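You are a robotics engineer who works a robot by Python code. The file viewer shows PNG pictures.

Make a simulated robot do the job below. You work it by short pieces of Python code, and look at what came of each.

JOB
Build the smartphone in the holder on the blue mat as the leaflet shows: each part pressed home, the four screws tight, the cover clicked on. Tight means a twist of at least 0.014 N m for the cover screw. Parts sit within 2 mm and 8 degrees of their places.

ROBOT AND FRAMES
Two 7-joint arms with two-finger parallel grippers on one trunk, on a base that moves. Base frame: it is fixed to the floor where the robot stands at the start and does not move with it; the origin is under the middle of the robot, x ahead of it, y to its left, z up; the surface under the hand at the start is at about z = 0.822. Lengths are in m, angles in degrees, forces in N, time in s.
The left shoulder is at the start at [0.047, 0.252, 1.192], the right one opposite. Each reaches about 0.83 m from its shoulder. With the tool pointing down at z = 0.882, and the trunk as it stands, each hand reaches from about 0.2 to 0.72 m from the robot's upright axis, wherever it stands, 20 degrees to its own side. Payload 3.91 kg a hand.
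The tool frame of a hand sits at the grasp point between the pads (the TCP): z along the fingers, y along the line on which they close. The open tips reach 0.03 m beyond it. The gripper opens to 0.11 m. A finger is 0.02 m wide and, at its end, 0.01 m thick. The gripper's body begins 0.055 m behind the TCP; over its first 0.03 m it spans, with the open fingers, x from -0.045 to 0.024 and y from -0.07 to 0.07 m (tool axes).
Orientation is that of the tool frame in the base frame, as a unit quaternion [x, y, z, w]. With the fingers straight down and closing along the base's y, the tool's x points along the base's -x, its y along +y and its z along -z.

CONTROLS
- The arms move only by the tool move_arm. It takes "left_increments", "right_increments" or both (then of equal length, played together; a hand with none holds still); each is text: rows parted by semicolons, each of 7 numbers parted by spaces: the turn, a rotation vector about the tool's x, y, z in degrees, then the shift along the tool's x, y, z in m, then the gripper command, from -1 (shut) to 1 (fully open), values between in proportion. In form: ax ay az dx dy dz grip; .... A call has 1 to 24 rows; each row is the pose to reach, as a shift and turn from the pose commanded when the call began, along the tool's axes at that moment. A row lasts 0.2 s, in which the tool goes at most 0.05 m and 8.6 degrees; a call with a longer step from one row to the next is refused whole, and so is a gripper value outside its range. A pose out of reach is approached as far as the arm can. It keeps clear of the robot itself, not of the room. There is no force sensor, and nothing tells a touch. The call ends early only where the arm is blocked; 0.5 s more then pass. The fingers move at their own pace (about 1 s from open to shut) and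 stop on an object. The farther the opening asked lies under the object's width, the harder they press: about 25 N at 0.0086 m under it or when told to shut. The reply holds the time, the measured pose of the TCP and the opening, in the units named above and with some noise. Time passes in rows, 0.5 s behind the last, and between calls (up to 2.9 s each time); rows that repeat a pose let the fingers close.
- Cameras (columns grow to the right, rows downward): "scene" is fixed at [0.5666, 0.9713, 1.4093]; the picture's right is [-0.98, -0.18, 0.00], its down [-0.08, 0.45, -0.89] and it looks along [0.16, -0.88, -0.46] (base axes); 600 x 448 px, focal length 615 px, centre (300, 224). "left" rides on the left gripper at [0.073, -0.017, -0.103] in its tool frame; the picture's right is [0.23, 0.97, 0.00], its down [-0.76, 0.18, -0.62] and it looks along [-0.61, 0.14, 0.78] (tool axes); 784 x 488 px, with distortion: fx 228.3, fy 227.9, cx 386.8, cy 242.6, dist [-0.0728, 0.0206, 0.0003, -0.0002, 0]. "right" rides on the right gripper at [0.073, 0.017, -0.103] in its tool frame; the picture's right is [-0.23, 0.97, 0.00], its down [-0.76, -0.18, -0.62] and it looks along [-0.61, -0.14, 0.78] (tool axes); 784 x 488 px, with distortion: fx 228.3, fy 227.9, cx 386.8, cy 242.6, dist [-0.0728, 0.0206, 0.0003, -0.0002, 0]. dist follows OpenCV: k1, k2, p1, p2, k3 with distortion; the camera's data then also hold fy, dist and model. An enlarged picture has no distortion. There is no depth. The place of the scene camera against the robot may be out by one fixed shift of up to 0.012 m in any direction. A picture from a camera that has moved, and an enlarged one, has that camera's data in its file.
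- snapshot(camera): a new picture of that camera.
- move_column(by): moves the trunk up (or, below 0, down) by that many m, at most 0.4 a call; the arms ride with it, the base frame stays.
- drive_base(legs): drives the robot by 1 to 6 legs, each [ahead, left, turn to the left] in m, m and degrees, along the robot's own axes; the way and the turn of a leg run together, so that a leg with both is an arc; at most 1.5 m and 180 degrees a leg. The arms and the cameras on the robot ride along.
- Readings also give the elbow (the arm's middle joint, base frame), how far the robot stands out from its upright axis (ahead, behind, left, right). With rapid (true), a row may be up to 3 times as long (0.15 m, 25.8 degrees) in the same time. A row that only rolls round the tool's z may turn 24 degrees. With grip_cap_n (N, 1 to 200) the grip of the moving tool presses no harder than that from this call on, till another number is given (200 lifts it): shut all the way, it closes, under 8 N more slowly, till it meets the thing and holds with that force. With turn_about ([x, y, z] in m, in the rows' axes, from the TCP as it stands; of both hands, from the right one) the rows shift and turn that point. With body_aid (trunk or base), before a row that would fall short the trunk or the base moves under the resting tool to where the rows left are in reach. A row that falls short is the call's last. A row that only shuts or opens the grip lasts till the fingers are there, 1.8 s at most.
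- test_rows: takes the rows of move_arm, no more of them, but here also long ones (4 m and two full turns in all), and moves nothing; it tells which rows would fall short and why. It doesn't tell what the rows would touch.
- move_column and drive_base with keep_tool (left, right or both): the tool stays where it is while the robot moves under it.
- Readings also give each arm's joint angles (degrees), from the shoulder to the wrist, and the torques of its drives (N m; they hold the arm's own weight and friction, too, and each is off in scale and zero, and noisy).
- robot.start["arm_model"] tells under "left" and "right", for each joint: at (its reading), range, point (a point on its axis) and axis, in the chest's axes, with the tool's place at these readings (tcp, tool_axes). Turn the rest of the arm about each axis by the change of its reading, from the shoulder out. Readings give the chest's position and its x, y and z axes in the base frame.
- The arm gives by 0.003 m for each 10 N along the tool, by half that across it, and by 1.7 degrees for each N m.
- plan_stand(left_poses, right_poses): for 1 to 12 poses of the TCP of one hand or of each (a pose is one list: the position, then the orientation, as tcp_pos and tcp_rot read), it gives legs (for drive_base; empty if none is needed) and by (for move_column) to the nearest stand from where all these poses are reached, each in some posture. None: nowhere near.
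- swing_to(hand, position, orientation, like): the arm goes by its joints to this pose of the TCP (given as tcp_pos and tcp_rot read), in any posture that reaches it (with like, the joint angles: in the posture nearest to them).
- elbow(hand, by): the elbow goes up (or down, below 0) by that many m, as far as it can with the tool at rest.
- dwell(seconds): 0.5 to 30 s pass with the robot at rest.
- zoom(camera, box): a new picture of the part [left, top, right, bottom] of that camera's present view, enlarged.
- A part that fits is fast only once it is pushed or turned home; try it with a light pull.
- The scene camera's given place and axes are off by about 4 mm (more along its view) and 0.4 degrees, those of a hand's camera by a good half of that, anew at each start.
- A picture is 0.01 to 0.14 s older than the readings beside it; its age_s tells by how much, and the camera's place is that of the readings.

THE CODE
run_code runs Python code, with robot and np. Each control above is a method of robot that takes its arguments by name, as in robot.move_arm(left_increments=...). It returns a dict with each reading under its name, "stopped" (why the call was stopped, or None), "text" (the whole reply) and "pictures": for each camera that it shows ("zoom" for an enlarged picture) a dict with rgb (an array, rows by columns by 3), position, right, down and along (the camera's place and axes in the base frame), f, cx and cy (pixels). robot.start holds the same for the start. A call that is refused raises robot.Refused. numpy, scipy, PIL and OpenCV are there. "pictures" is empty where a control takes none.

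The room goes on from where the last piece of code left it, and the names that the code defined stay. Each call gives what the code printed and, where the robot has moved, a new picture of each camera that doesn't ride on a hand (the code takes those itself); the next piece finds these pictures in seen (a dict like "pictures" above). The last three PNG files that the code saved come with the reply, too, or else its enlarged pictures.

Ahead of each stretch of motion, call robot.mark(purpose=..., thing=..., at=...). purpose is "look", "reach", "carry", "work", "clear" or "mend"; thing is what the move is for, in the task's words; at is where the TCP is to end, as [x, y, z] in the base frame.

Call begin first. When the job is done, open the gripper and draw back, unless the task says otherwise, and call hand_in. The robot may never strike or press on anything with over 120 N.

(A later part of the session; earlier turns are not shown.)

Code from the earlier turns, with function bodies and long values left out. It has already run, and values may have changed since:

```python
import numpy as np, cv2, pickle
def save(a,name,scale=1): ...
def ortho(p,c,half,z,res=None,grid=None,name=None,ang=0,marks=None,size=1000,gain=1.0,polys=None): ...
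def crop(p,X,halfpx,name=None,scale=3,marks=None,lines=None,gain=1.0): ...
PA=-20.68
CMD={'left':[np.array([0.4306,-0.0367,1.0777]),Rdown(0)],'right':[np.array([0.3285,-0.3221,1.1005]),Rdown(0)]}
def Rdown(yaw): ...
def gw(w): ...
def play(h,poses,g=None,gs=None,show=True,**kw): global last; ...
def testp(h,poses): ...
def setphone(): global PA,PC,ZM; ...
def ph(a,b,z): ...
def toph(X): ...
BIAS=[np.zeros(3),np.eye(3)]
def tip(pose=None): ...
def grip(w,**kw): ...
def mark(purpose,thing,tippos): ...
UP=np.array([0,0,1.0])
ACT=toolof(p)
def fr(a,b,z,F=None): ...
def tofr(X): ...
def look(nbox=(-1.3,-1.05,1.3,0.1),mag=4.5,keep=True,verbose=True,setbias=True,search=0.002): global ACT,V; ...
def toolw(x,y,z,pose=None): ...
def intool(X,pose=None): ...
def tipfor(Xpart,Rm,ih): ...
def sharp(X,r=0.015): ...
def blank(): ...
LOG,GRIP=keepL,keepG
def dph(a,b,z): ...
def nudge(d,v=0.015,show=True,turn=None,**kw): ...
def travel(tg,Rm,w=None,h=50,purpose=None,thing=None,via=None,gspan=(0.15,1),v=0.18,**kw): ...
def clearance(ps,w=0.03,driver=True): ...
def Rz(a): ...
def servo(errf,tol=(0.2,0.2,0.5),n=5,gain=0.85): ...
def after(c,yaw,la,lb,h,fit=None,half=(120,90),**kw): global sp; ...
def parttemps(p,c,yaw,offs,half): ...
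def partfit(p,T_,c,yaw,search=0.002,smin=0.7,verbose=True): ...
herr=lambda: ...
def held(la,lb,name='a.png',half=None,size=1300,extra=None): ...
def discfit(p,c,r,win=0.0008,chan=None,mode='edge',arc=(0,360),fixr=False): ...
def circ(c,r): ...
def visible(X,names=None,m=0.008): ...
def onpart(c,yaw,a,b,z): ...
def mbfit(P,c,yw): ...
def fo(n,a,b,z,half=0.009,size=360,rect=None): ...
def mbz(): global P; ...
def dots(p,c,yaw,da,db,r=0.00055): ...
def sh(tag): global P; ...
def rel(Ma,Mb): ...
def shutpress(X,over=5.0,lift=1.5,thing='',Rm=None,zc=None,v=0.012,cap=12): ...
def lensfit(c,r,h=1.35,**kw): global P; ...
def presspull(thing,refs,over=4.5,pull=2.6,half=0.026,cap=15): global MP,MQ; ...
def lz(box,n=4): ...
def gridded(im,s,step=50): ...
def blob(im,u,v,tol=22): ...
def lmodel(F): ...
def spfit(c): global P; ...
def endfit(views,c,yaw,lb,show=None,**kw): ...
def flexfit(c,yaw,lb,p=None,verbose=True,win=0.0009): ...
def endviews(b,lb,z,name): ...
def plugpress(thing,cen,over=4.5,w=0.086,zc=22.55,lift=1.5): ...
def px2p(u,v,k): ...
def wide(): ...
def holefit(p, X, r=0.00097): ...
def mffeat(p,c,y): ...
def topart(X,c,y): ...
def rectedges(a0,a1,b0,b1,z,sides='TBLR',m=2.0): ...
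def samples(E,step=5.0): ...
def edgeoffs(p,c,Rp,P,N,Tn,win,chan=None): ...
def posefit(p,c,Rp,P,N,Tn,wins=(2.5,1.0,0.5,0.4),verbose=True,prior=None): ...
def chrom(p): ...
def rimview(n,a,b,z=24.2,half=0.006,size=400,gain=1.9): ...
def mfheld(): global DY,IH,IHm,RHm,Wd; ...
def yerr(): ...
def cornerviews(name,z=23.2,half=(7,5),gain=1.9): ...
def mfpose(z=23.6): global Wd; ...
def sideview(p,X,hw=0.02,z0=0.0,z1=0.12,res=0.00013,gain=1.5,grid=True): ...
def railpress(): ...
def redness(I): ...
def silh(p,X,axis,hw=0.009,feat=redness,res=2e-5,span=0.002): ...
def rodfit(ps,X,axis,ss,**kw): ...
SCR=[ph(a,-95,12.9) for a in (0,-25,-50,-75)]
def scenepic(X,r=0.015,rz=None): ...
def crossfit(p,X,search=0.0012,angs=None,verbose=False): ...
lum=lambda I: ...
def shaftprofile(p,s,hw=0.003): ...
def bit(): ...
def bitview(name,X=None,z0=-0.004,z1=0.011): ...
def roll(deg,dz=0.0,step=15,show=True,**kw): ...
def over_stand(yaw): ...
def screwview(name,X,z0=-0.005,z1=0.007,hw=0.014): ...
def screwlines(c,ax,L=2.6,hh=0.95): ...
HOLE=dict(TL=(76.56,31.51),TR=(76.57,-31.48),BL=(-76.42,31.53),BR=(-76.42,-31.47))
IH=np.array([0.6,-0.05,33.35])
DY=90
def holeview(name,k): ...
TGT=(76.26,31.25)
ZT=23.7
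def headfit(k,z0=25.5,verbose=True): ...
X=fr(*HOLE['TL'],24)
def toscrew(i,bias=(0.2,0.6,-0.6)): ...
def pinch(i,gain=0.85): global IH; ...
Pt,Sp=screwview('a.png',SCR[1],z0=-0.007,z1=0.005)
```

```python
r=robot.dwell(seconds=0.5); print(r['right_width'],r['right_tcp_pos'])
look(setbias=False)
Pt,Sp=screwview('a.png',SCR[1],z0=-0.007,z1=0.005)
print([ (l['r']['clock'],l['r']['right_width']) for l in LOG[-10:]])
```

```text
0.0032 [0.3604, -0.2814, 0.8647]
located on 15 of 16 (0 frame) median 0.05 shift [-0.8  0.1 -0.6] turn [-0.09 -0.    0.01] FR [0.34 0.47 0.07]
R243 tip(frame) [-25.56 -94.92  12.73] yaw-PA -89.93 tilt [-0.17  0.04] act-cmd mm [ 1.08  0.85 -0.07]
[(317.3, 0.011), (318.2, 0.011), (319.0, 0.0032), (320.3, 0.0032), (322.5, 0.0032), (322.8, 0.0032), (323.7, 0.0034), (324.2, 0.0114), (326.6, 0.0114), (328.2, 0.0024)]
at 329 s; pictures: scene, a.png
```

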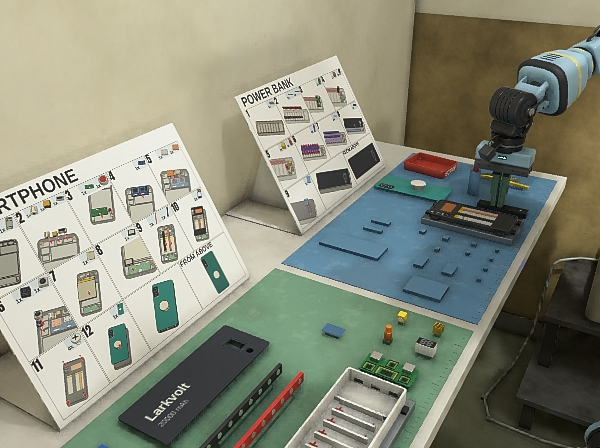

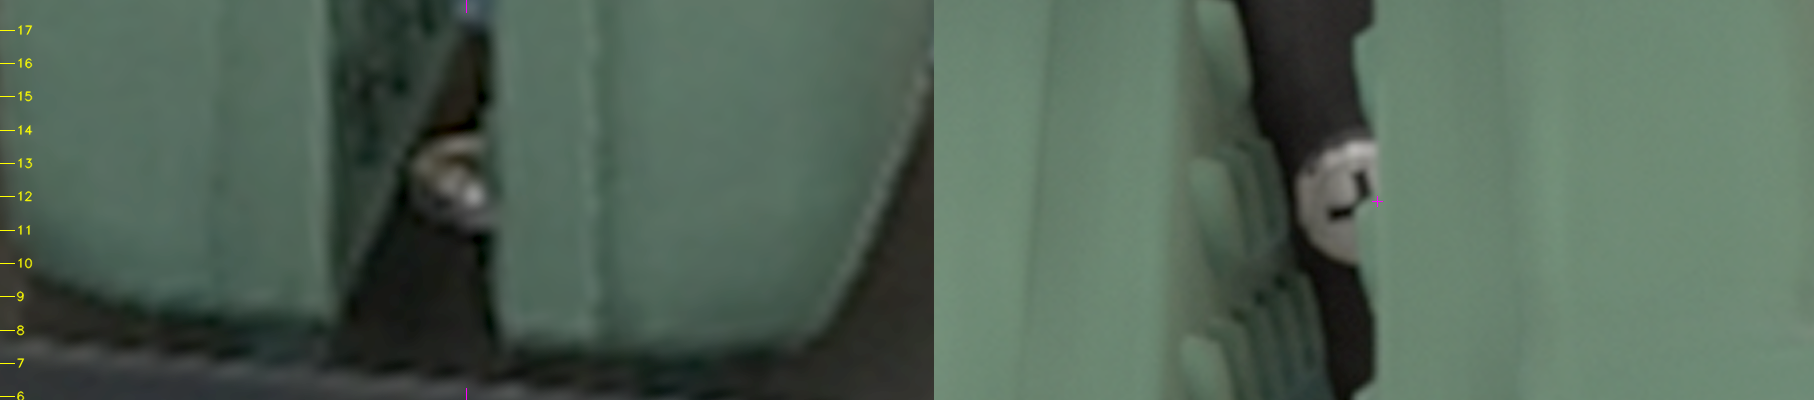

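```python
def tohole(k,bias,zt=24.7):
    global TGT,ZT,DY
    TGT=(HOLE[k][0]-0.1,HOLE[k][1]-0.1); ZT=zt; DY=90; Rm=Rdown(PA-90); BIAS[0]=np.array(bias)/1000
    travel(tipfor(fr(*TGT,ZT),Rm,IH),Rm,h=42,v=0.16,rad=0.016,purpose='carry',thing='screw')
    look(); print(herr())
    return holeview('a.png',k)
Pt,Sp=tohole('TR',(0.6,-0.2,-0.8))
```

```text
t 330.7 tcp [ 0.4782 -0.2583  0.8797] -cmd mm [ 0.1 -0.4  0.1] rot err [-0.11  0.22 -0.08] w 0.0028 q [64.2, 64.3, -53.2, 107.4, -109.6, 89.3, -32.3] elb [0.2145, -0.4242, 1.0848] chest [0.0693, 0.1199, 1.1996]
located on 13 of 13 (5 frame) median 0.04 shift [-0.1 -0.1 -0.2] turn [ 0.01 -0.01 -0.03] FR [0.13 0.38 0.  ]
R244 tip(frame) [ 77.07 -31.57  28.33] yaw-PA -89.93 tilt [-0.15 -0.02] act-cmd mm [ 0.63 -0.87 -0.51]
[-0.5578  0.5175 -0.2958]
at 331 s; pictures: scene, a.png
```

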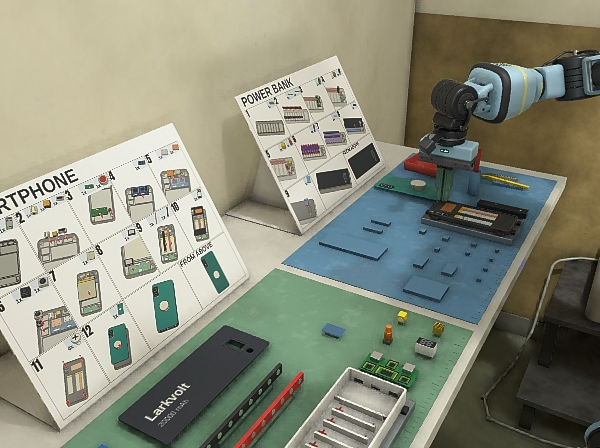

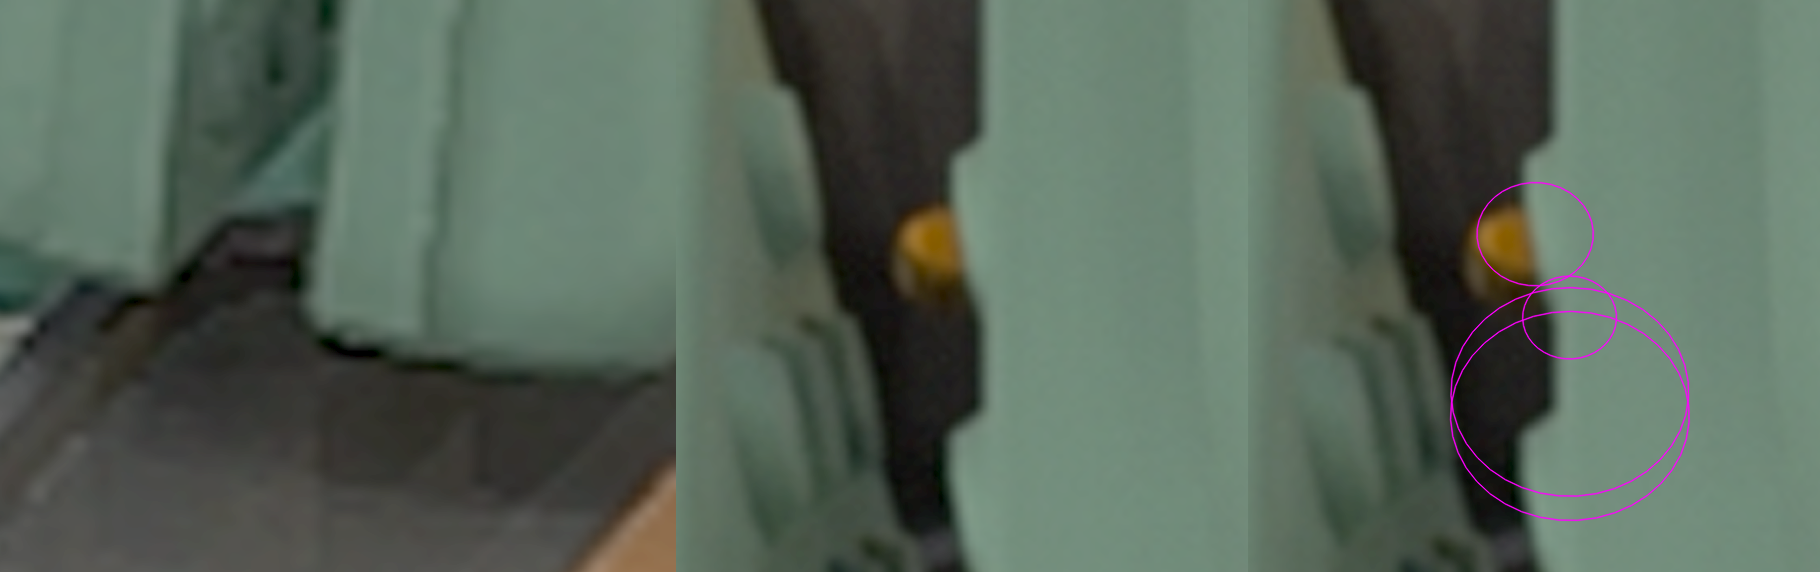

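```python
Sp=scenepic(ph(-37,-95,12.9),0.06,0.015)
save(ortho(Sp,ph(-37,-95,12.9),(0.06,0.025),ZM+0.0125,size=1000,ang=PA,gain=1.5),'a.png')
X=SCR[1]; save(sideview(Sp,X,hw=0.008,z0=0.007,z1=0.019,res=0.00002),'b.png')
```

```text
at 331 s; pictures: a.png, b.png
```

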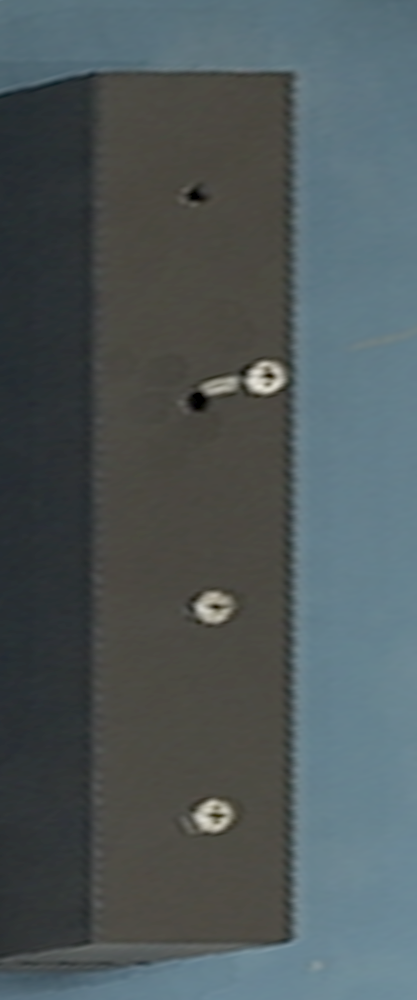

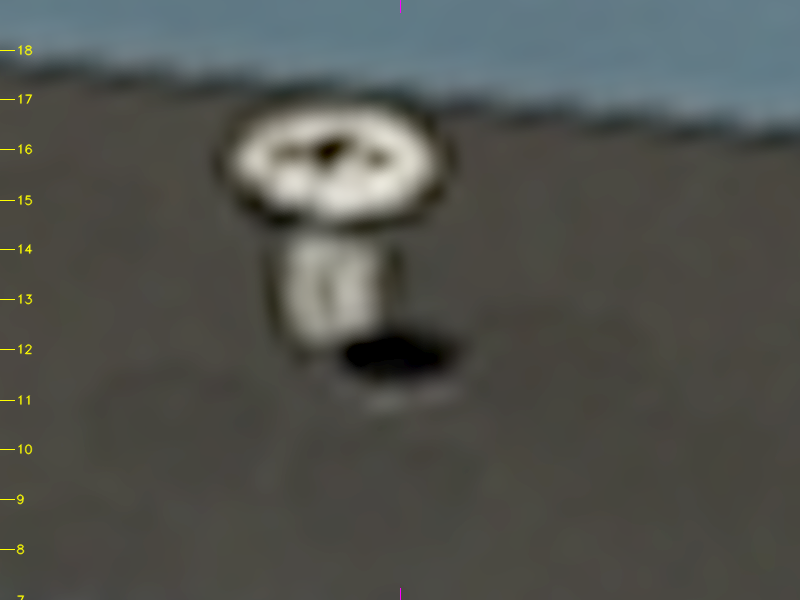

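```python
SCR[1]=ph(-23.4,-95.8,15.42)
BIAS[0]=np.array([1.0,0.3,-0.6])/1000
travel(SCR[1]+UP*0.001,Rdown(PA-90),w=0.012,h=42,purpose='mend',thing='screw',v=0.16,rad=0.016)
look()
Pt=sharp(SCR[1],0.008); c,an,s=crossfit(Pt,SCR[1],verbose=True)
Sp=scenepic(SCR[1],0.012,0.012)
SCR[1]=c; print('screw in tool',intool(SCR[1]).round(2))
Pt,Sp=screwview('a.png',SCR[1],z0=-0.007,z1=0.005)
```

```text
t 332.5 tcp [ 0.36   -0.2839  0.8675] -cmd mm [-0.8  0.1 -0.3] rot err [ 0.22  0.11 -0.1 ] w 0.012 q [50.2, 85.9, -54.6, 127.3, -108.6, 72.4, -26.4] elb [0.1269, -0.4633, 1.1558] chest [0.0694, 0.1199, 1.1996]
located on 16 of 17 (0 frame) median 0.03 shift [ 0.3 -0.4 -1.1] turn [-0.03 -0.03  0.06] FR [0.13 0.38 0.  ]
R245 tip(frame) [-25.   -96.28  15.71] yaw-PA -89.90 tilt [ 0.13 -0.08] act-cmd mm [-0.45  0.66 -1.31]
cross at [-23.46 -95.76  15.42] angle 1.5 score 0.99
screw in tool [ 0.13  1.41 30.29]
at 333 s; pictures: scene, a.png
```

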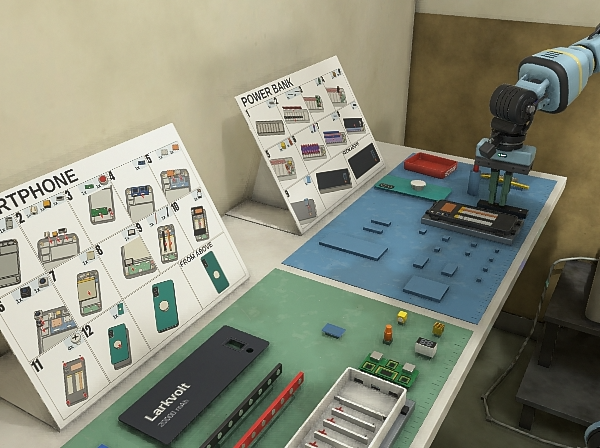

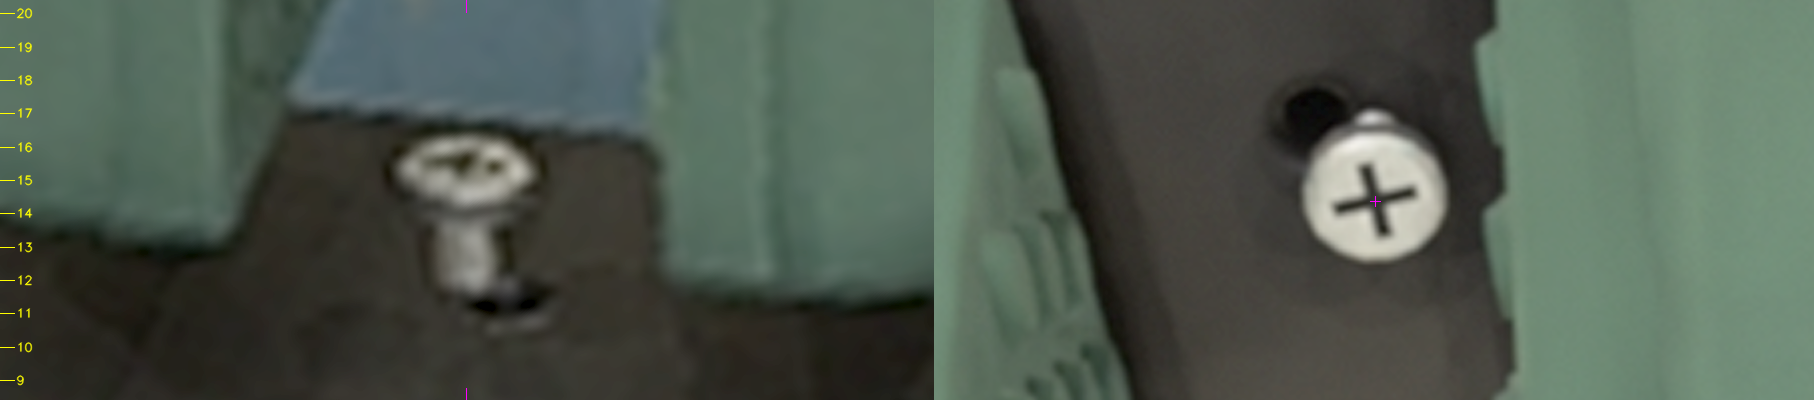

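```python
nudge(dph(1.15,0,-1.0),show=False)
look(); print('screw in tool',intool(SCR[1]).round(2)); blank()
```

```text
located on 16 of 17 (0 frame) median 0.04 shift [ 0.4  0.2 -1.4] turn [ 0.03 -0.02 -0.13] FR [0.13 0.38 0.  ]
R246 tip(frame) [-22.88 -96.17  15.72] yaw-PA -89.91 tilt [ 0.06 -0.13] act-cmd mm [ 0.47  0.46 -0.3 ]
screw in tool [ 0.03 -0.71 30.3 ]
at 333 s; pictures: scene, none.png
```

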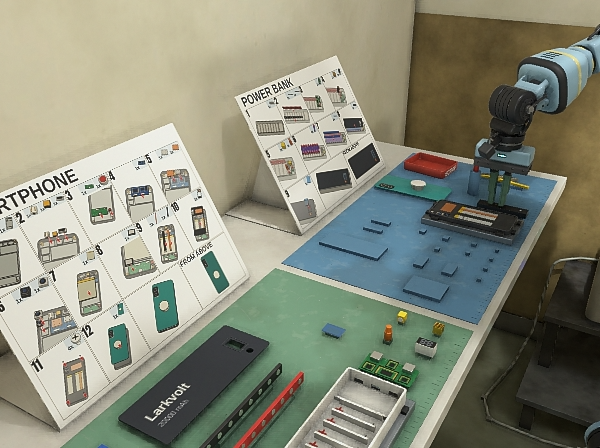

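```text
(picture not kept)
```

```python
nudge(dph(-0.35,0,-0.7),show=False)
look(); print('screw in tool',intool(SCR[1]).round(2)); blank()
```

```text
located on 15 of 16 (0 frame) median 0.04 shift [ 0.1 -0.1  0.5] turn [-0.15 -0.   -0.06] FR [0.13 0.38 0.  ]
R247 tip(frame) [-22.8  -96.11  14.82] yaw-PA -89.92 tilt [ 0.08 -0.13] act-cmd mm [ 0.89  0.35 -0.5 ]
screw in tool [-0.03 -0.79 29.4 ]
at 334 s; pictures: scene, none.png
```

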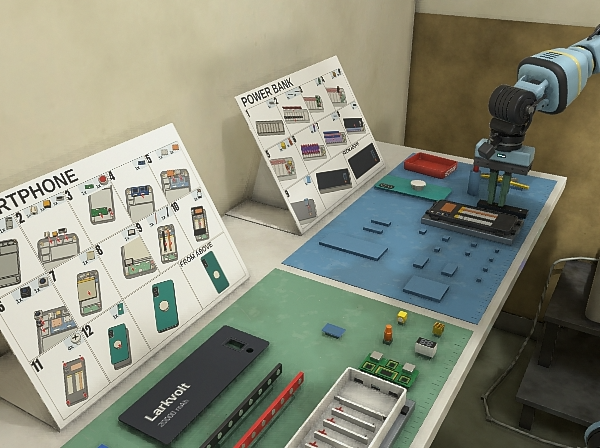

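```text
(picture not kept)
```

```python
nudge(dph(-0.4,0,0),show=False)
look(); print('screw in tool',intool(SCR[1]).round(2)); blank()
```

```text
located on 15 of 16 (0 frame) median 0.05 shift [ 0.1 -0.2  0.6] turn [-0.13 -0.01 -0.06] FR [0.13 0.38 0.  ]
R248 tip(frame) [-22.81 -96.15  14.74] yaw-PA -89.92 tilt [ 0.1  -0.14] act-cmd mm [ 1.24  0.17 -0.58]
screw in tool [ 0.01 -0.78 29.32]
at 334 s; pictures: scene, none.png
```

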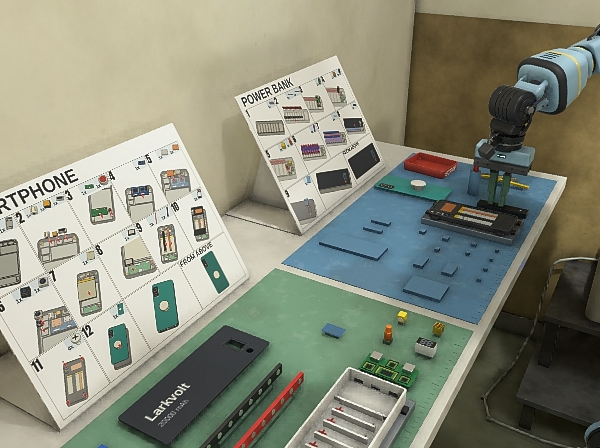

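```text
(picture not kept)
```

```python
nudge(dph(-0.3,0,0),show=False)
look(); print('screw in tool',intool(SCR[1]).round(2)); blank()
for l in LOG[-5:]: print(l['r']['clock'],l['r']['right_joint angles'],np.round(l['r'].get('right_torques',l['r'].get('right_joint torques',[0])),1),toph(l['cmd'][0]).round(2))
print([k for k in last.keys()])
```

```text
located on 16 of 17 (0 frame) median 0.06 shift [ 0.7  0.6 -1.2] turn [-0.06  0.01 -0.  ] FR [0.13 0.38 0.  ]
R249 tip(frame) [-23.64 -96.62  14.82] yaw-PA -89.92 tilt [ 0.13 -0.16] act-cmd mm [ 0.57 -0.1  -0.5 ]
screw in tool [ 0.47  0.05 29.4 ]
332.5 [50.2, 85.9, -54.6, 127.3, -108.6, 72.4, -26.4] [ 6.4 11.4  7.1  1.4  0.  -0.1  0.1] [-24.23 -96.43  47.02]
333.2 [50.3, 85.6, -54.5, 126.9, -108.6, 72.6, -26.6] [ 6.6 10.8  7.1  1.   0.1 -0.   0. ] [-23.08 -96.43  46.02]
333.7 [50.3, 85.5, -54.6, 126.8, -108.7, 72.5, -26.6] [ 5.9 11.3  6.9  1.2  0.1 -0.2  0. ] [-23.43 -96.43  45.32]
334.0 [50.3, 85.5, -54.6, 126.8, -108.7, 72.5, -26.6] [ 6.2 11.4  7.2  1.5  0.1 -0.1  0.1] [-23.83 -96.43  45.32]
334.4 [50.2, 85.7, -54.6, 126.9, -108.7, 72.3, -26.5] [ 5.8 11.8  7.   1.7  0.1 -0.1  0.1] [-24.13 -96.43  45.32]
['stopped', 'text', 'clock', 'left_tcp_pos', 'left_tcp_rot', 'left_width', 'left_joint angles', 'left_joint torques', 'left_elbow', 'right_tcp_pos', 'right_tcp_rot', 'right_width', 'right_joint angles', 'right_joint torques', 'right_elbow', "right joints allow a turn about the tool's z of", 'trunk travel left (down, up)', 'robot x, y, heading', 'stands out', 'chest position', 'chest axes', 'pictures']
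at 334 s; pictures: scene, none.png
```

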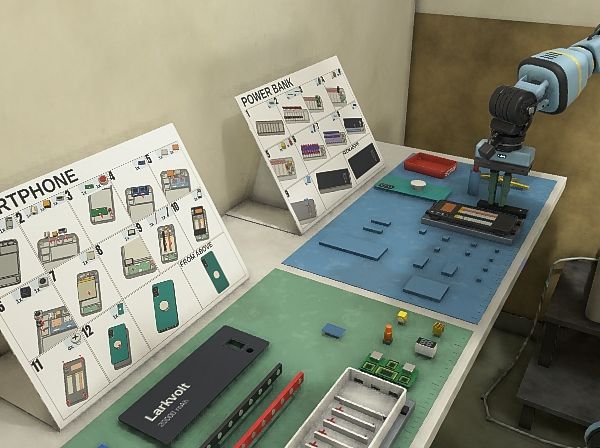

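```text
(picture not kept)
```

```python
p,Rm=CMD['right']; play('right',[(p,Rm)]*3,gs=[gw(0.001)]*3,show=False)
look(setbias=False); t=intool(SCR[1]); IH=np.array([t[0],-0.05,t[2]+3.45]); print('w',last['right_width'],'screw in tool',t.round(2))
def heldview(name):
    ax=ACT[1][:,2]; X=toolw(*IH)-ax*0.00345; Pt=sharp(X,0.012); Sp=scenepic(X,0.012,0.012); L=screwlines(X,ax,2.5)
    save(np.hstack([crop(Sp,X-UP*0.0015,(15,15),None,scale=16,gain=1.6,lines=L)['vis'],crop(Pt,X,(30,30),None,scale=8,gain=1.6)['vis'],crop(Pt,X,(30,30),None,scale=8,gain=1.6,lines=L)['vis']]),name)
heldview('a.png')
```

```text
located on 16 of 17 (0 frame) median 0.05 shift [ 0.6  0.6 -1.2] turn [-0.04 -0.01 -0.  ] FR [0.13 0.38 0.  ]
R250 tip(frame) [-23.8  -96.63  14.8 ] yaw-PA -89.92 tilt [ 0.15 -0.17] act-cmd mm [ 0.41 -0.06 -0.52]
w 0.0023 screw in tool [ 0.48  0.22 29.38]
at 335 s; pictures: scene, a.png
```

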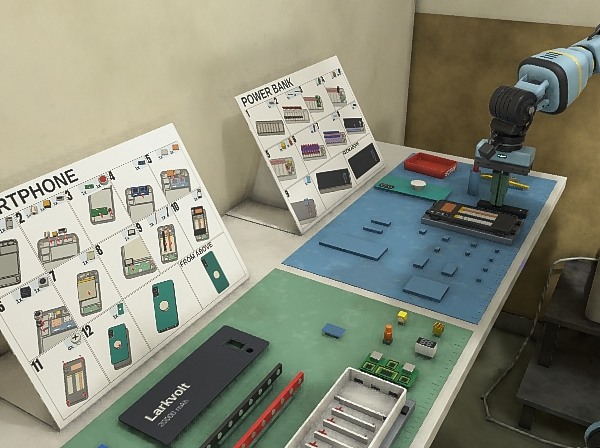

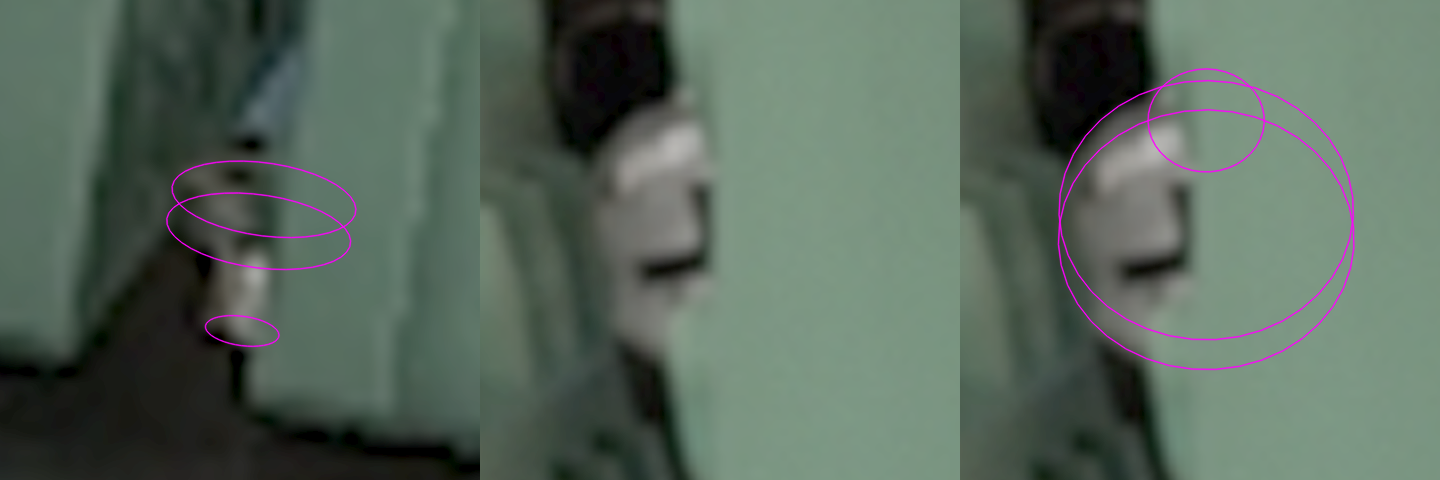

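```python
def tohole(k,bias,zt=24.7,first=(0.8,2.2,4.5)):
    global TGT,ZT,DY
    TGT=(HOLE[k][0],HOLE[k][1]); ZT=zt; DY=90; Rm=Rdown(PA-90)
    tg=tipfor(fr(*TGT,ZT),Rm,IH); mark('carry','screw',tg)
    p,R0_=CMD['right']; pre=[(p+UP*z/1000,R0_) for z in first]
    keep=CMD['right']; CMD['right']=[pre[-1][0],R0_]; BIAS[0]=np.array(bias)/1000
    ps,gs=travel(tg,Rm,h=40,v=0.13,rad=0.014,run=False); CMD['right']=keep
    print(clearance(ps,0.004),testp('right',pre+ps))
    play('right',pre+ps)
    look(); print(herr())
    return holeview('a.png',k)
Pt,Sp=tohole('TR',(0.6,-0.7,-0.6))
```

```text
(np.float64(6.4), 0, 0) every row is in reach
t 337.9 tcp [ 0.4787 -0.2575  0.8809] -cmd mm [1.1 0.9 2. ] rot err [ 0.32 -0.21  0.07] w 0.0023 q [62.2, 63.8, -50.7, 107.6, -110.1, 90.0, -32.7] elb [0.2132, -0.4206, 1.0781] chest [0.0693, 0.1198, 1.1996]
located on 13 of 13 (5 frame) median 0.04 shift [ 0.1  0.5 -1.6] turn [ 0.05 -0.02 -0.12] FR [ 0.12  0.38 -0.  ]
R251 tip(frame) [ 76.19 -30.9   28.4 ] yaw-PA -89.87 tilt [ 0.19 -0.15] act-cmd mm [0.48 0.34 0.27]
[ 0.4273 -1.0772 -0.8717]
at 338 s; pictures: scene, a.png
```

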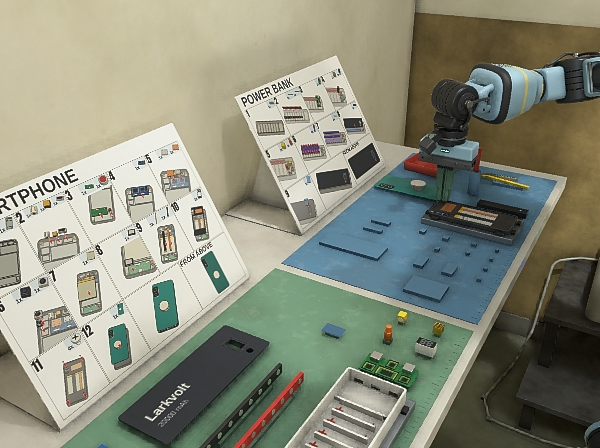

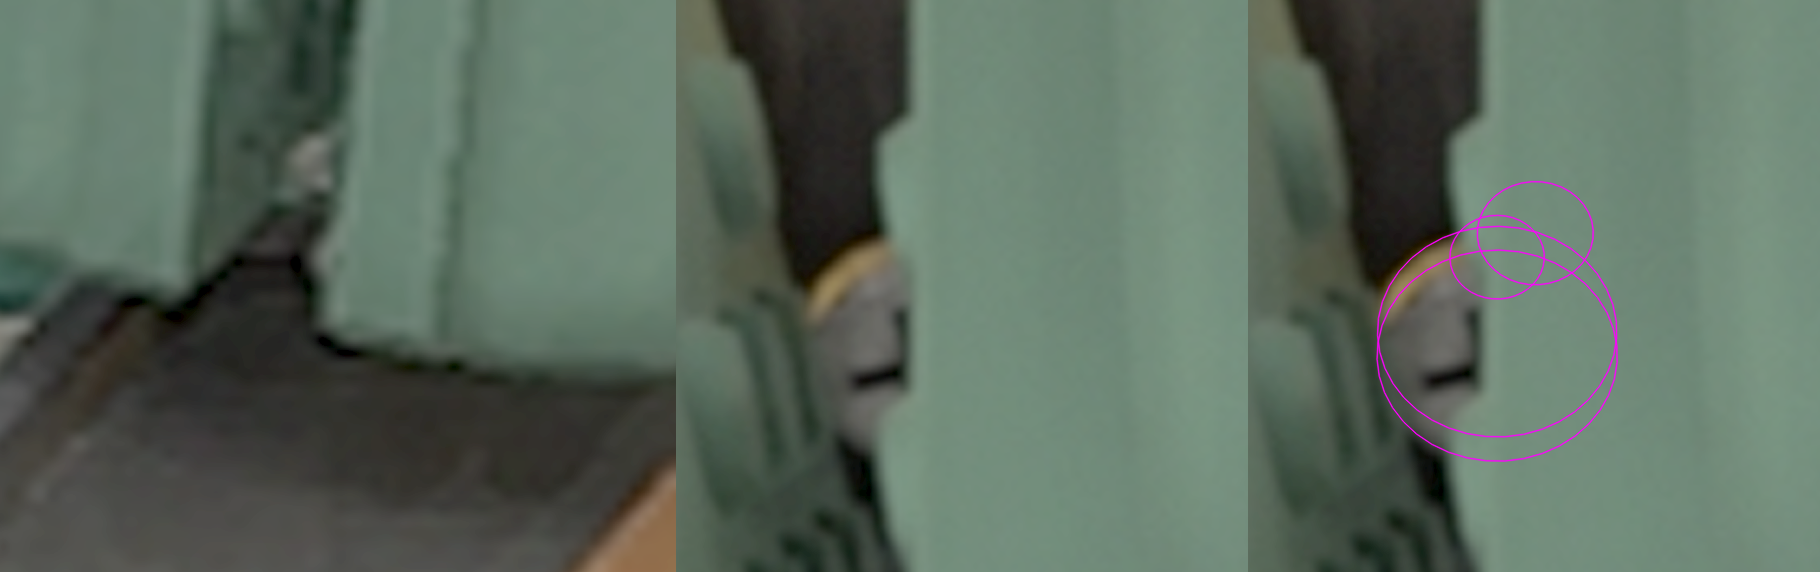

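```python
ZT=24.2
e=herr(); nudge(dph(e[0]*0.75,e[1]*0.8,e[2]*0.8),show=False)
look(); print(herr())
Pt,Sp=holeview('a.png','TR')
```

```text
located on 13 of 13 (5 frame) median 0.04 shift [-1.5  1.3  0.1] turn [-0.02 -0.   -0.02] FR [-0.24  0.16 -0.15]
R252 tip(frame) [ 76.52 -31.92  26.65] yaw-PA -89.91 tilt [ 0.19 -0.2 ] act-cmd mm [-0.16 -0.04 -0.39]
[ 0.0978 -0.0595  0.381 ]
at 339 s; pictures: scene, a.png
```

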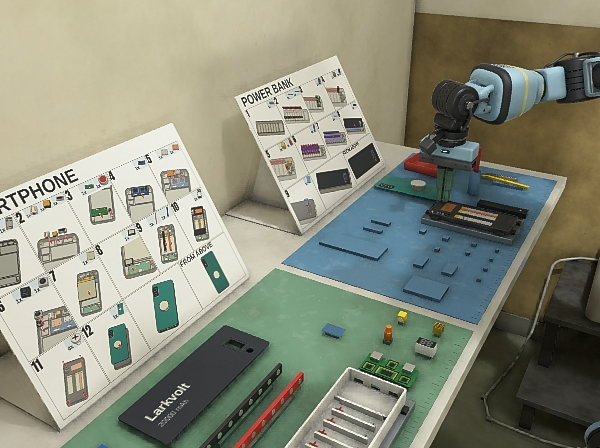

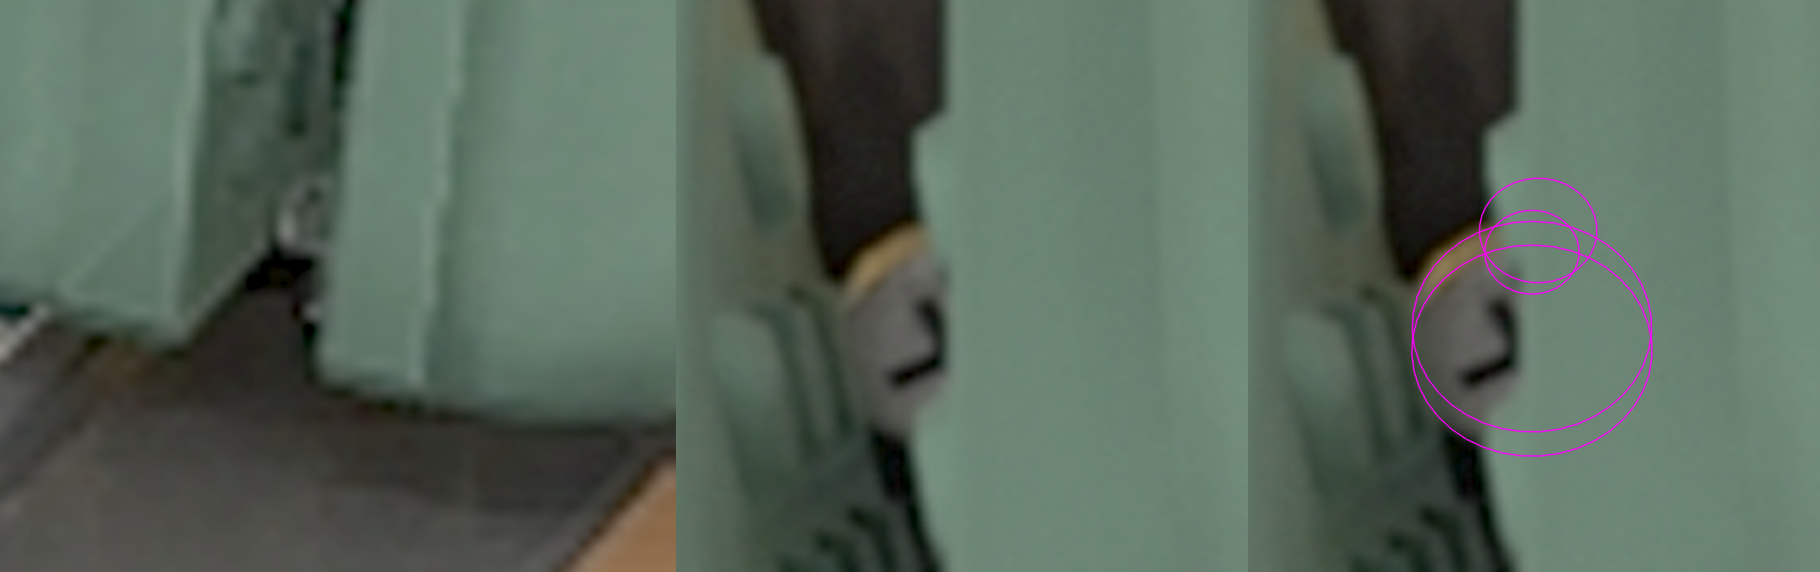

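```python
def setscrew(k):
    dz=tofr(tip())[2]-25.65
    p,Rm=CMD['right']; q=p-UP*max(dz,0)/1000
    play('right',[((p+q)/2,Rm),(q,Rm),(q,Rm),(q,Rm)],gs=[GRIP['right']]*3+[gw(0.011)],show=False)
    mark('clear','screw',tip())
    look(); z,an,Pt=headfit(k,26.0)
    X=fr(*HOLE[k],24); Sp=scenepic(X,0.012,0.012)
    save(np.hstack([sideview(Sp,X,hw=0.008,z0=0.019,z1=0.031,res=0.00002)[:600],crop(Pt,X,(50,50),None,scale=6,gain=1.6)['vis']]),'a.png')
setscrew('TR')
```

```text
located on 13 of 13 (5 frame) median 0.03 shift [ 0.4  0.4 -0.4] turn [ 0.01 -0.07 -0.03] FR [ 0.4   0.03 -0.03]
R253 tip(frame) [ 75.45 -31.88  25.37] yaw-PA -89.89 tilt [0.11 0.33] act-cmd mm [-0.18  0.2  -0.67]
TR head z 26.00 side -0.03 angle 13.5 score 0.99
at 340 s; pictures: scene, a.png
```

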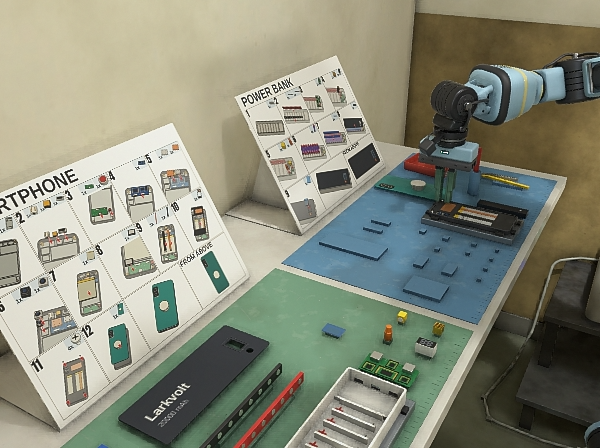

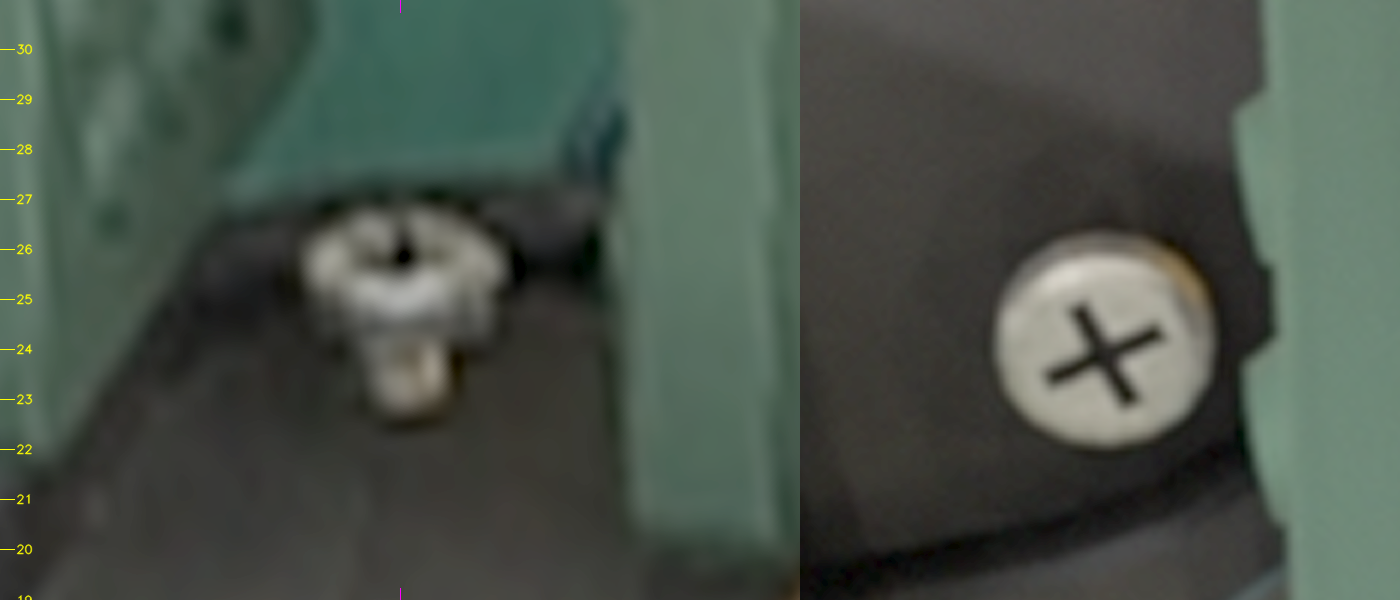

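```python
toscrew(2,bias=(0.6,0.4,-0.6))
Pt,Sp=screwview('a.png',SCR[2],z0=-0.007,z1=0.005)
```

```text
t 341.9 tcp [ 0.3374 -0.2742  0.8648] -cmd mm [ 0.7 -0.3  1.2] rot err [0.34 0.05 0.09] w 0.0104 q [45.5, 88.2, -53.3, 131.7, -111.2, 70.0, -22.7] elb [0.1217, -0.4619, 1.1706] chest [0.0693, 0.1199, 1.1996]
located on 17 of 18 (0 frame) median 0.03 shift [ 0.1  0.6 -0.3] turn [0.03 0.12 0.02] FR [ 0.4   0.03 -0.03]
R254 tip(frame) [-49.82 -95.98  12.74] yaw-PA -89.94 tilt [ 0.02 -0.19] act-cmd mm [ 0.54 -0.72 -0.06]
cross at [-49.97 -95.    12.9 ] angle 0.0 score 0.99
screw in tool [ 0.93 -0.5  29.84]
at 342 s; pictures: scene, a.png
```

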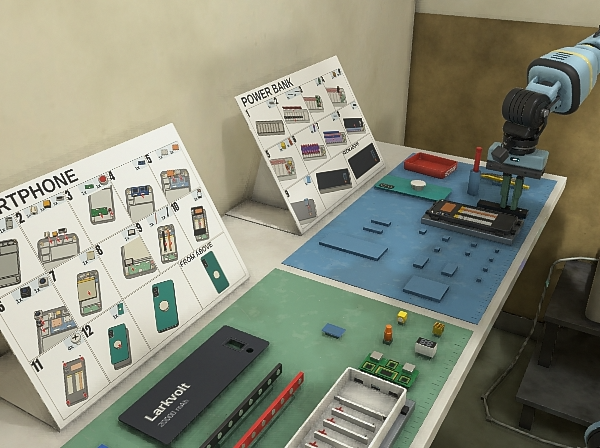

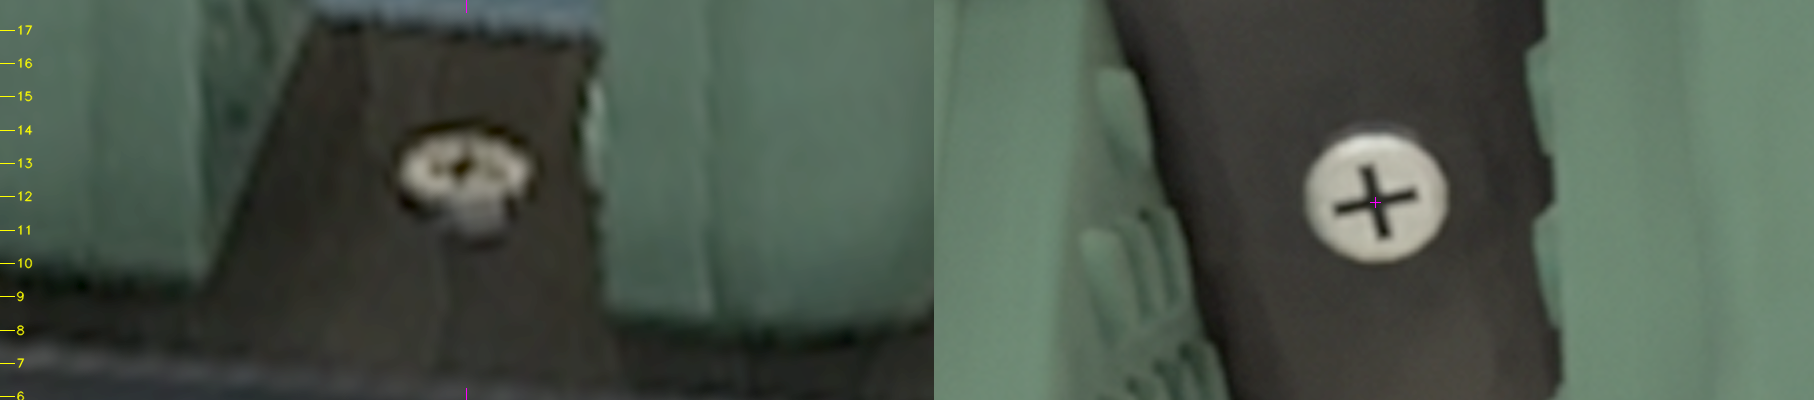

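```python
def pinchlift(i,dy=0.0,w=0.002):
    global IH
    p,Rm=CMD['right']; q=p-UP*0.0003+ACT[1][:,1]*dy/1000
    play('right',[(q,Rm)]*4,gs=[gw(w)]*4,show=False)
    look(setbias=False); t=intool(SCR[i]); IH=np.array([t[0],-0.05,t[2]+3.45]); print('w',last['right_width'],'screw in tool',t.round(2))
    heldview('b.png')
    return t
t=pinchlift(2,dy=-0.2)
```

```text
located on 19 of 20 (0 frame) median 0.03 shift [ 0.1  0.6 -0.2] turn [0.03 0.11 0.03] FR [ 0.4   0.03 -0.03]
R255 tip(frame) [-49.89 -96.02  12.87] yaw-PA -89.93 tilt [ 0.02 -0.19] act-cmd mm [ 0.65 -0.8   0.37]
w 0.0028 screw in tool [ 0.97 -0.44 29.97]
at 343 s; pictures: scene, b.png
```

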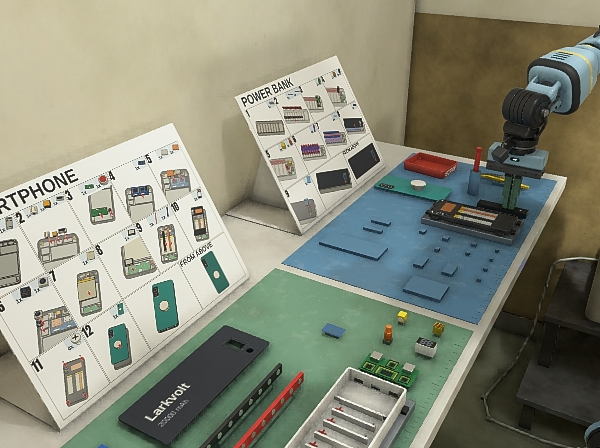

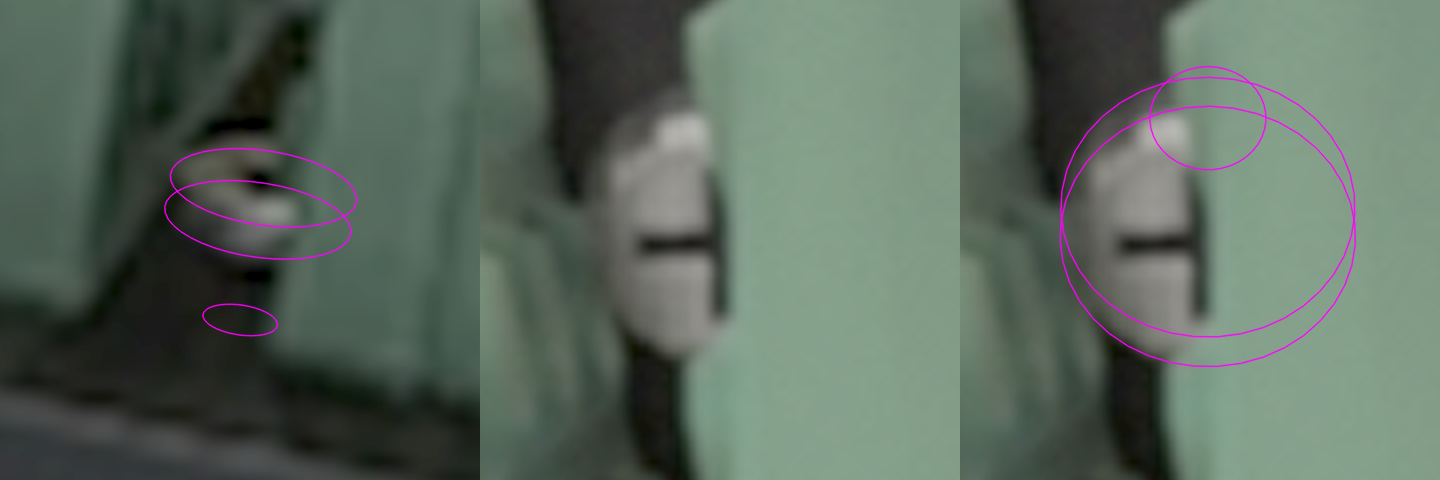

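```python
mark('carry','screw',fr(*HOLE['BL'],26))
p,Rm=CMD['right']; play('right',[(p+UP*z/1000,Rm) for z in (1.0,2.0,3.0,4.0,5.0,6.0)],show=False)
look(); print(last['right_width']); heldview('b.png')
```

```text
located on 20 of 20 (0 frame) median 0.04 shift [ 0.3  0.2 -0.4] turn [-0.06  0.01  0.01] FR [ 0.4   0.03 -0.03]
R256 tip(frame) [-50.32 -95.19  18.22] yaw-PA -89.92 tilt [ 0.01 -0.19] act-cmd mm [ 0.53  0.13 -0.28]
0.0028
at 345 s; pictures: scene, b.png
```

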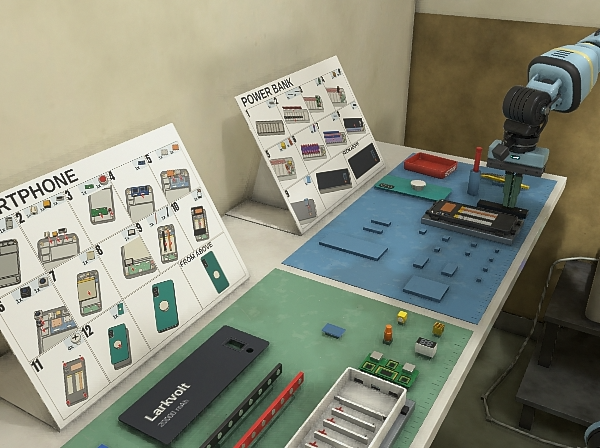

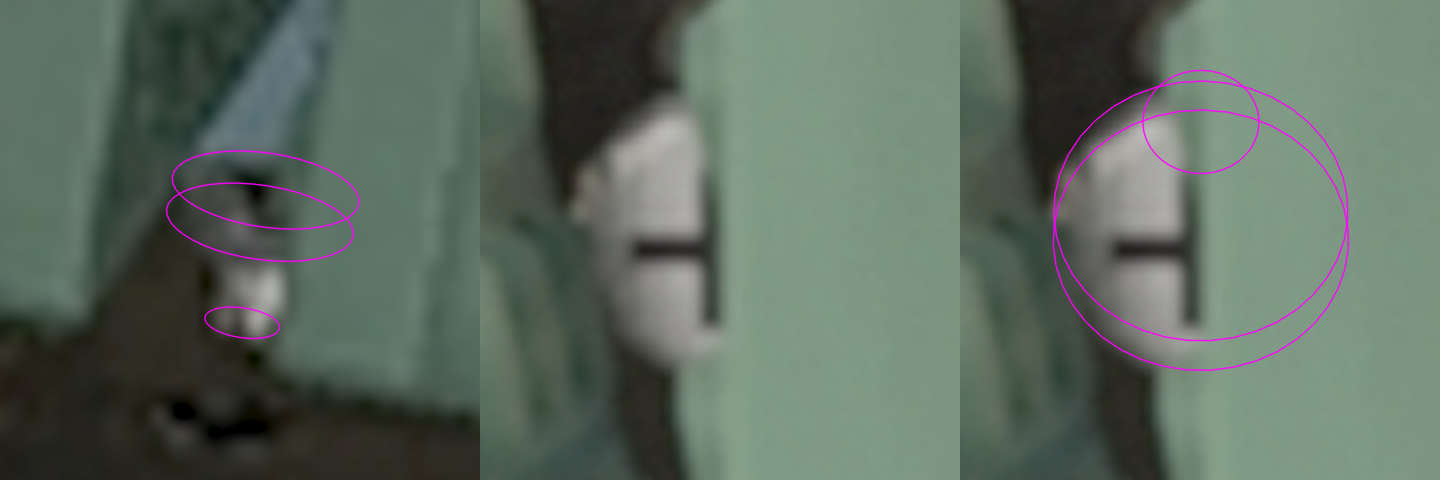

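```python
Pt,Sp=tohole('BL',(0.4,0.0,-0.3),first=(2.5,))
```

```text
(np.float64(22.0), 0, 0) every row is in reach
t 347.0 tcp [ 0.3565 -0.1479  0.8803] -cmd mm [-0.5 -1.   1.1] rot err [ 0.35 -0.13  0.17] w 0.0028 q [56.2, 62.9, -56.1, 136.5, -117.4, 94.3, -4.0] elb [0.2029, -0.4151, 1.0602] chest [0.0694, 0.1199, 1.1994]
located on 16 of 16 (2 frame) median 0.03 shift [ 0.3  0.1 -1.1] turn [-0.   -0.05 -0.16] FR [ 0.44  0.05 -0.02]
R257 tip(frame) [-76.53  29.88  28.91] yaw-PA -89.92 tilt [ 0.01 -0.19] act-cmd mm [-0.06 -0.59  0.5 ]
[ 0.1542  0.6755 -0.7982]
at 347 s; pictures: scene, a.png
```

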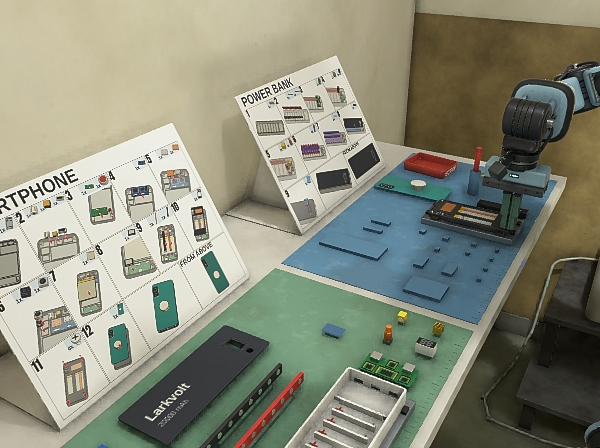

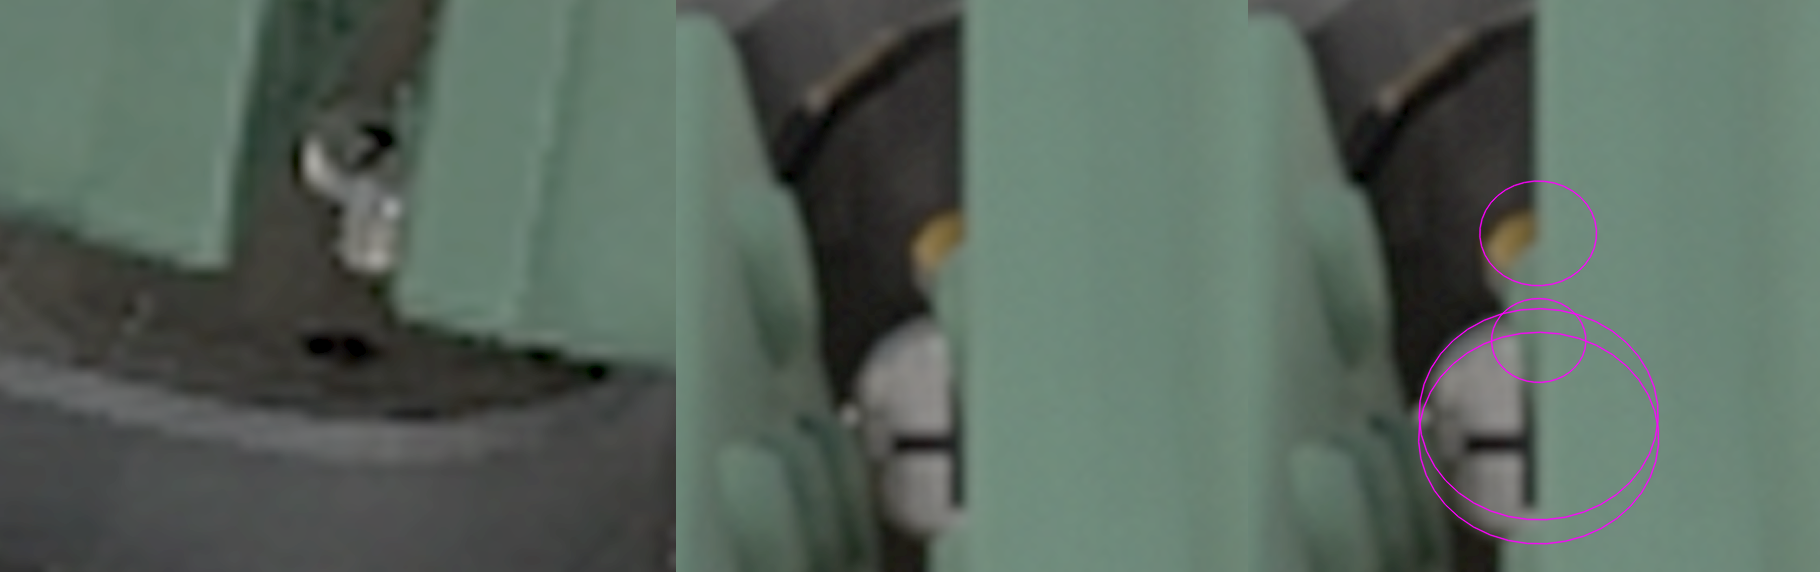

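```python
ZT=24.1
e=herr(); nudge(dph(e[0]+0.15,e[1]*0.8,e[2]*0.85),show=False)
look(); print(herr())
Pt,Sp=holeview('a.png','BL')
```

```text
located on 15 of 17 (3 frame) median 0.03 shift [-0.2  0.6 -0.5] turn [ 0.04 -0.03  0.01] FR [ 0.42 -0.02  0.04]
R258 tip(frame) [-76.29  30.96  27.32] yaw-PA -89.92 tilt [ 0.08 -0.16] act-cmd mm [-0.01 -0.21  0.09]
[-0.0881 -0.4122  0.1977]
at 348 s; pictures: scene, a.png
```

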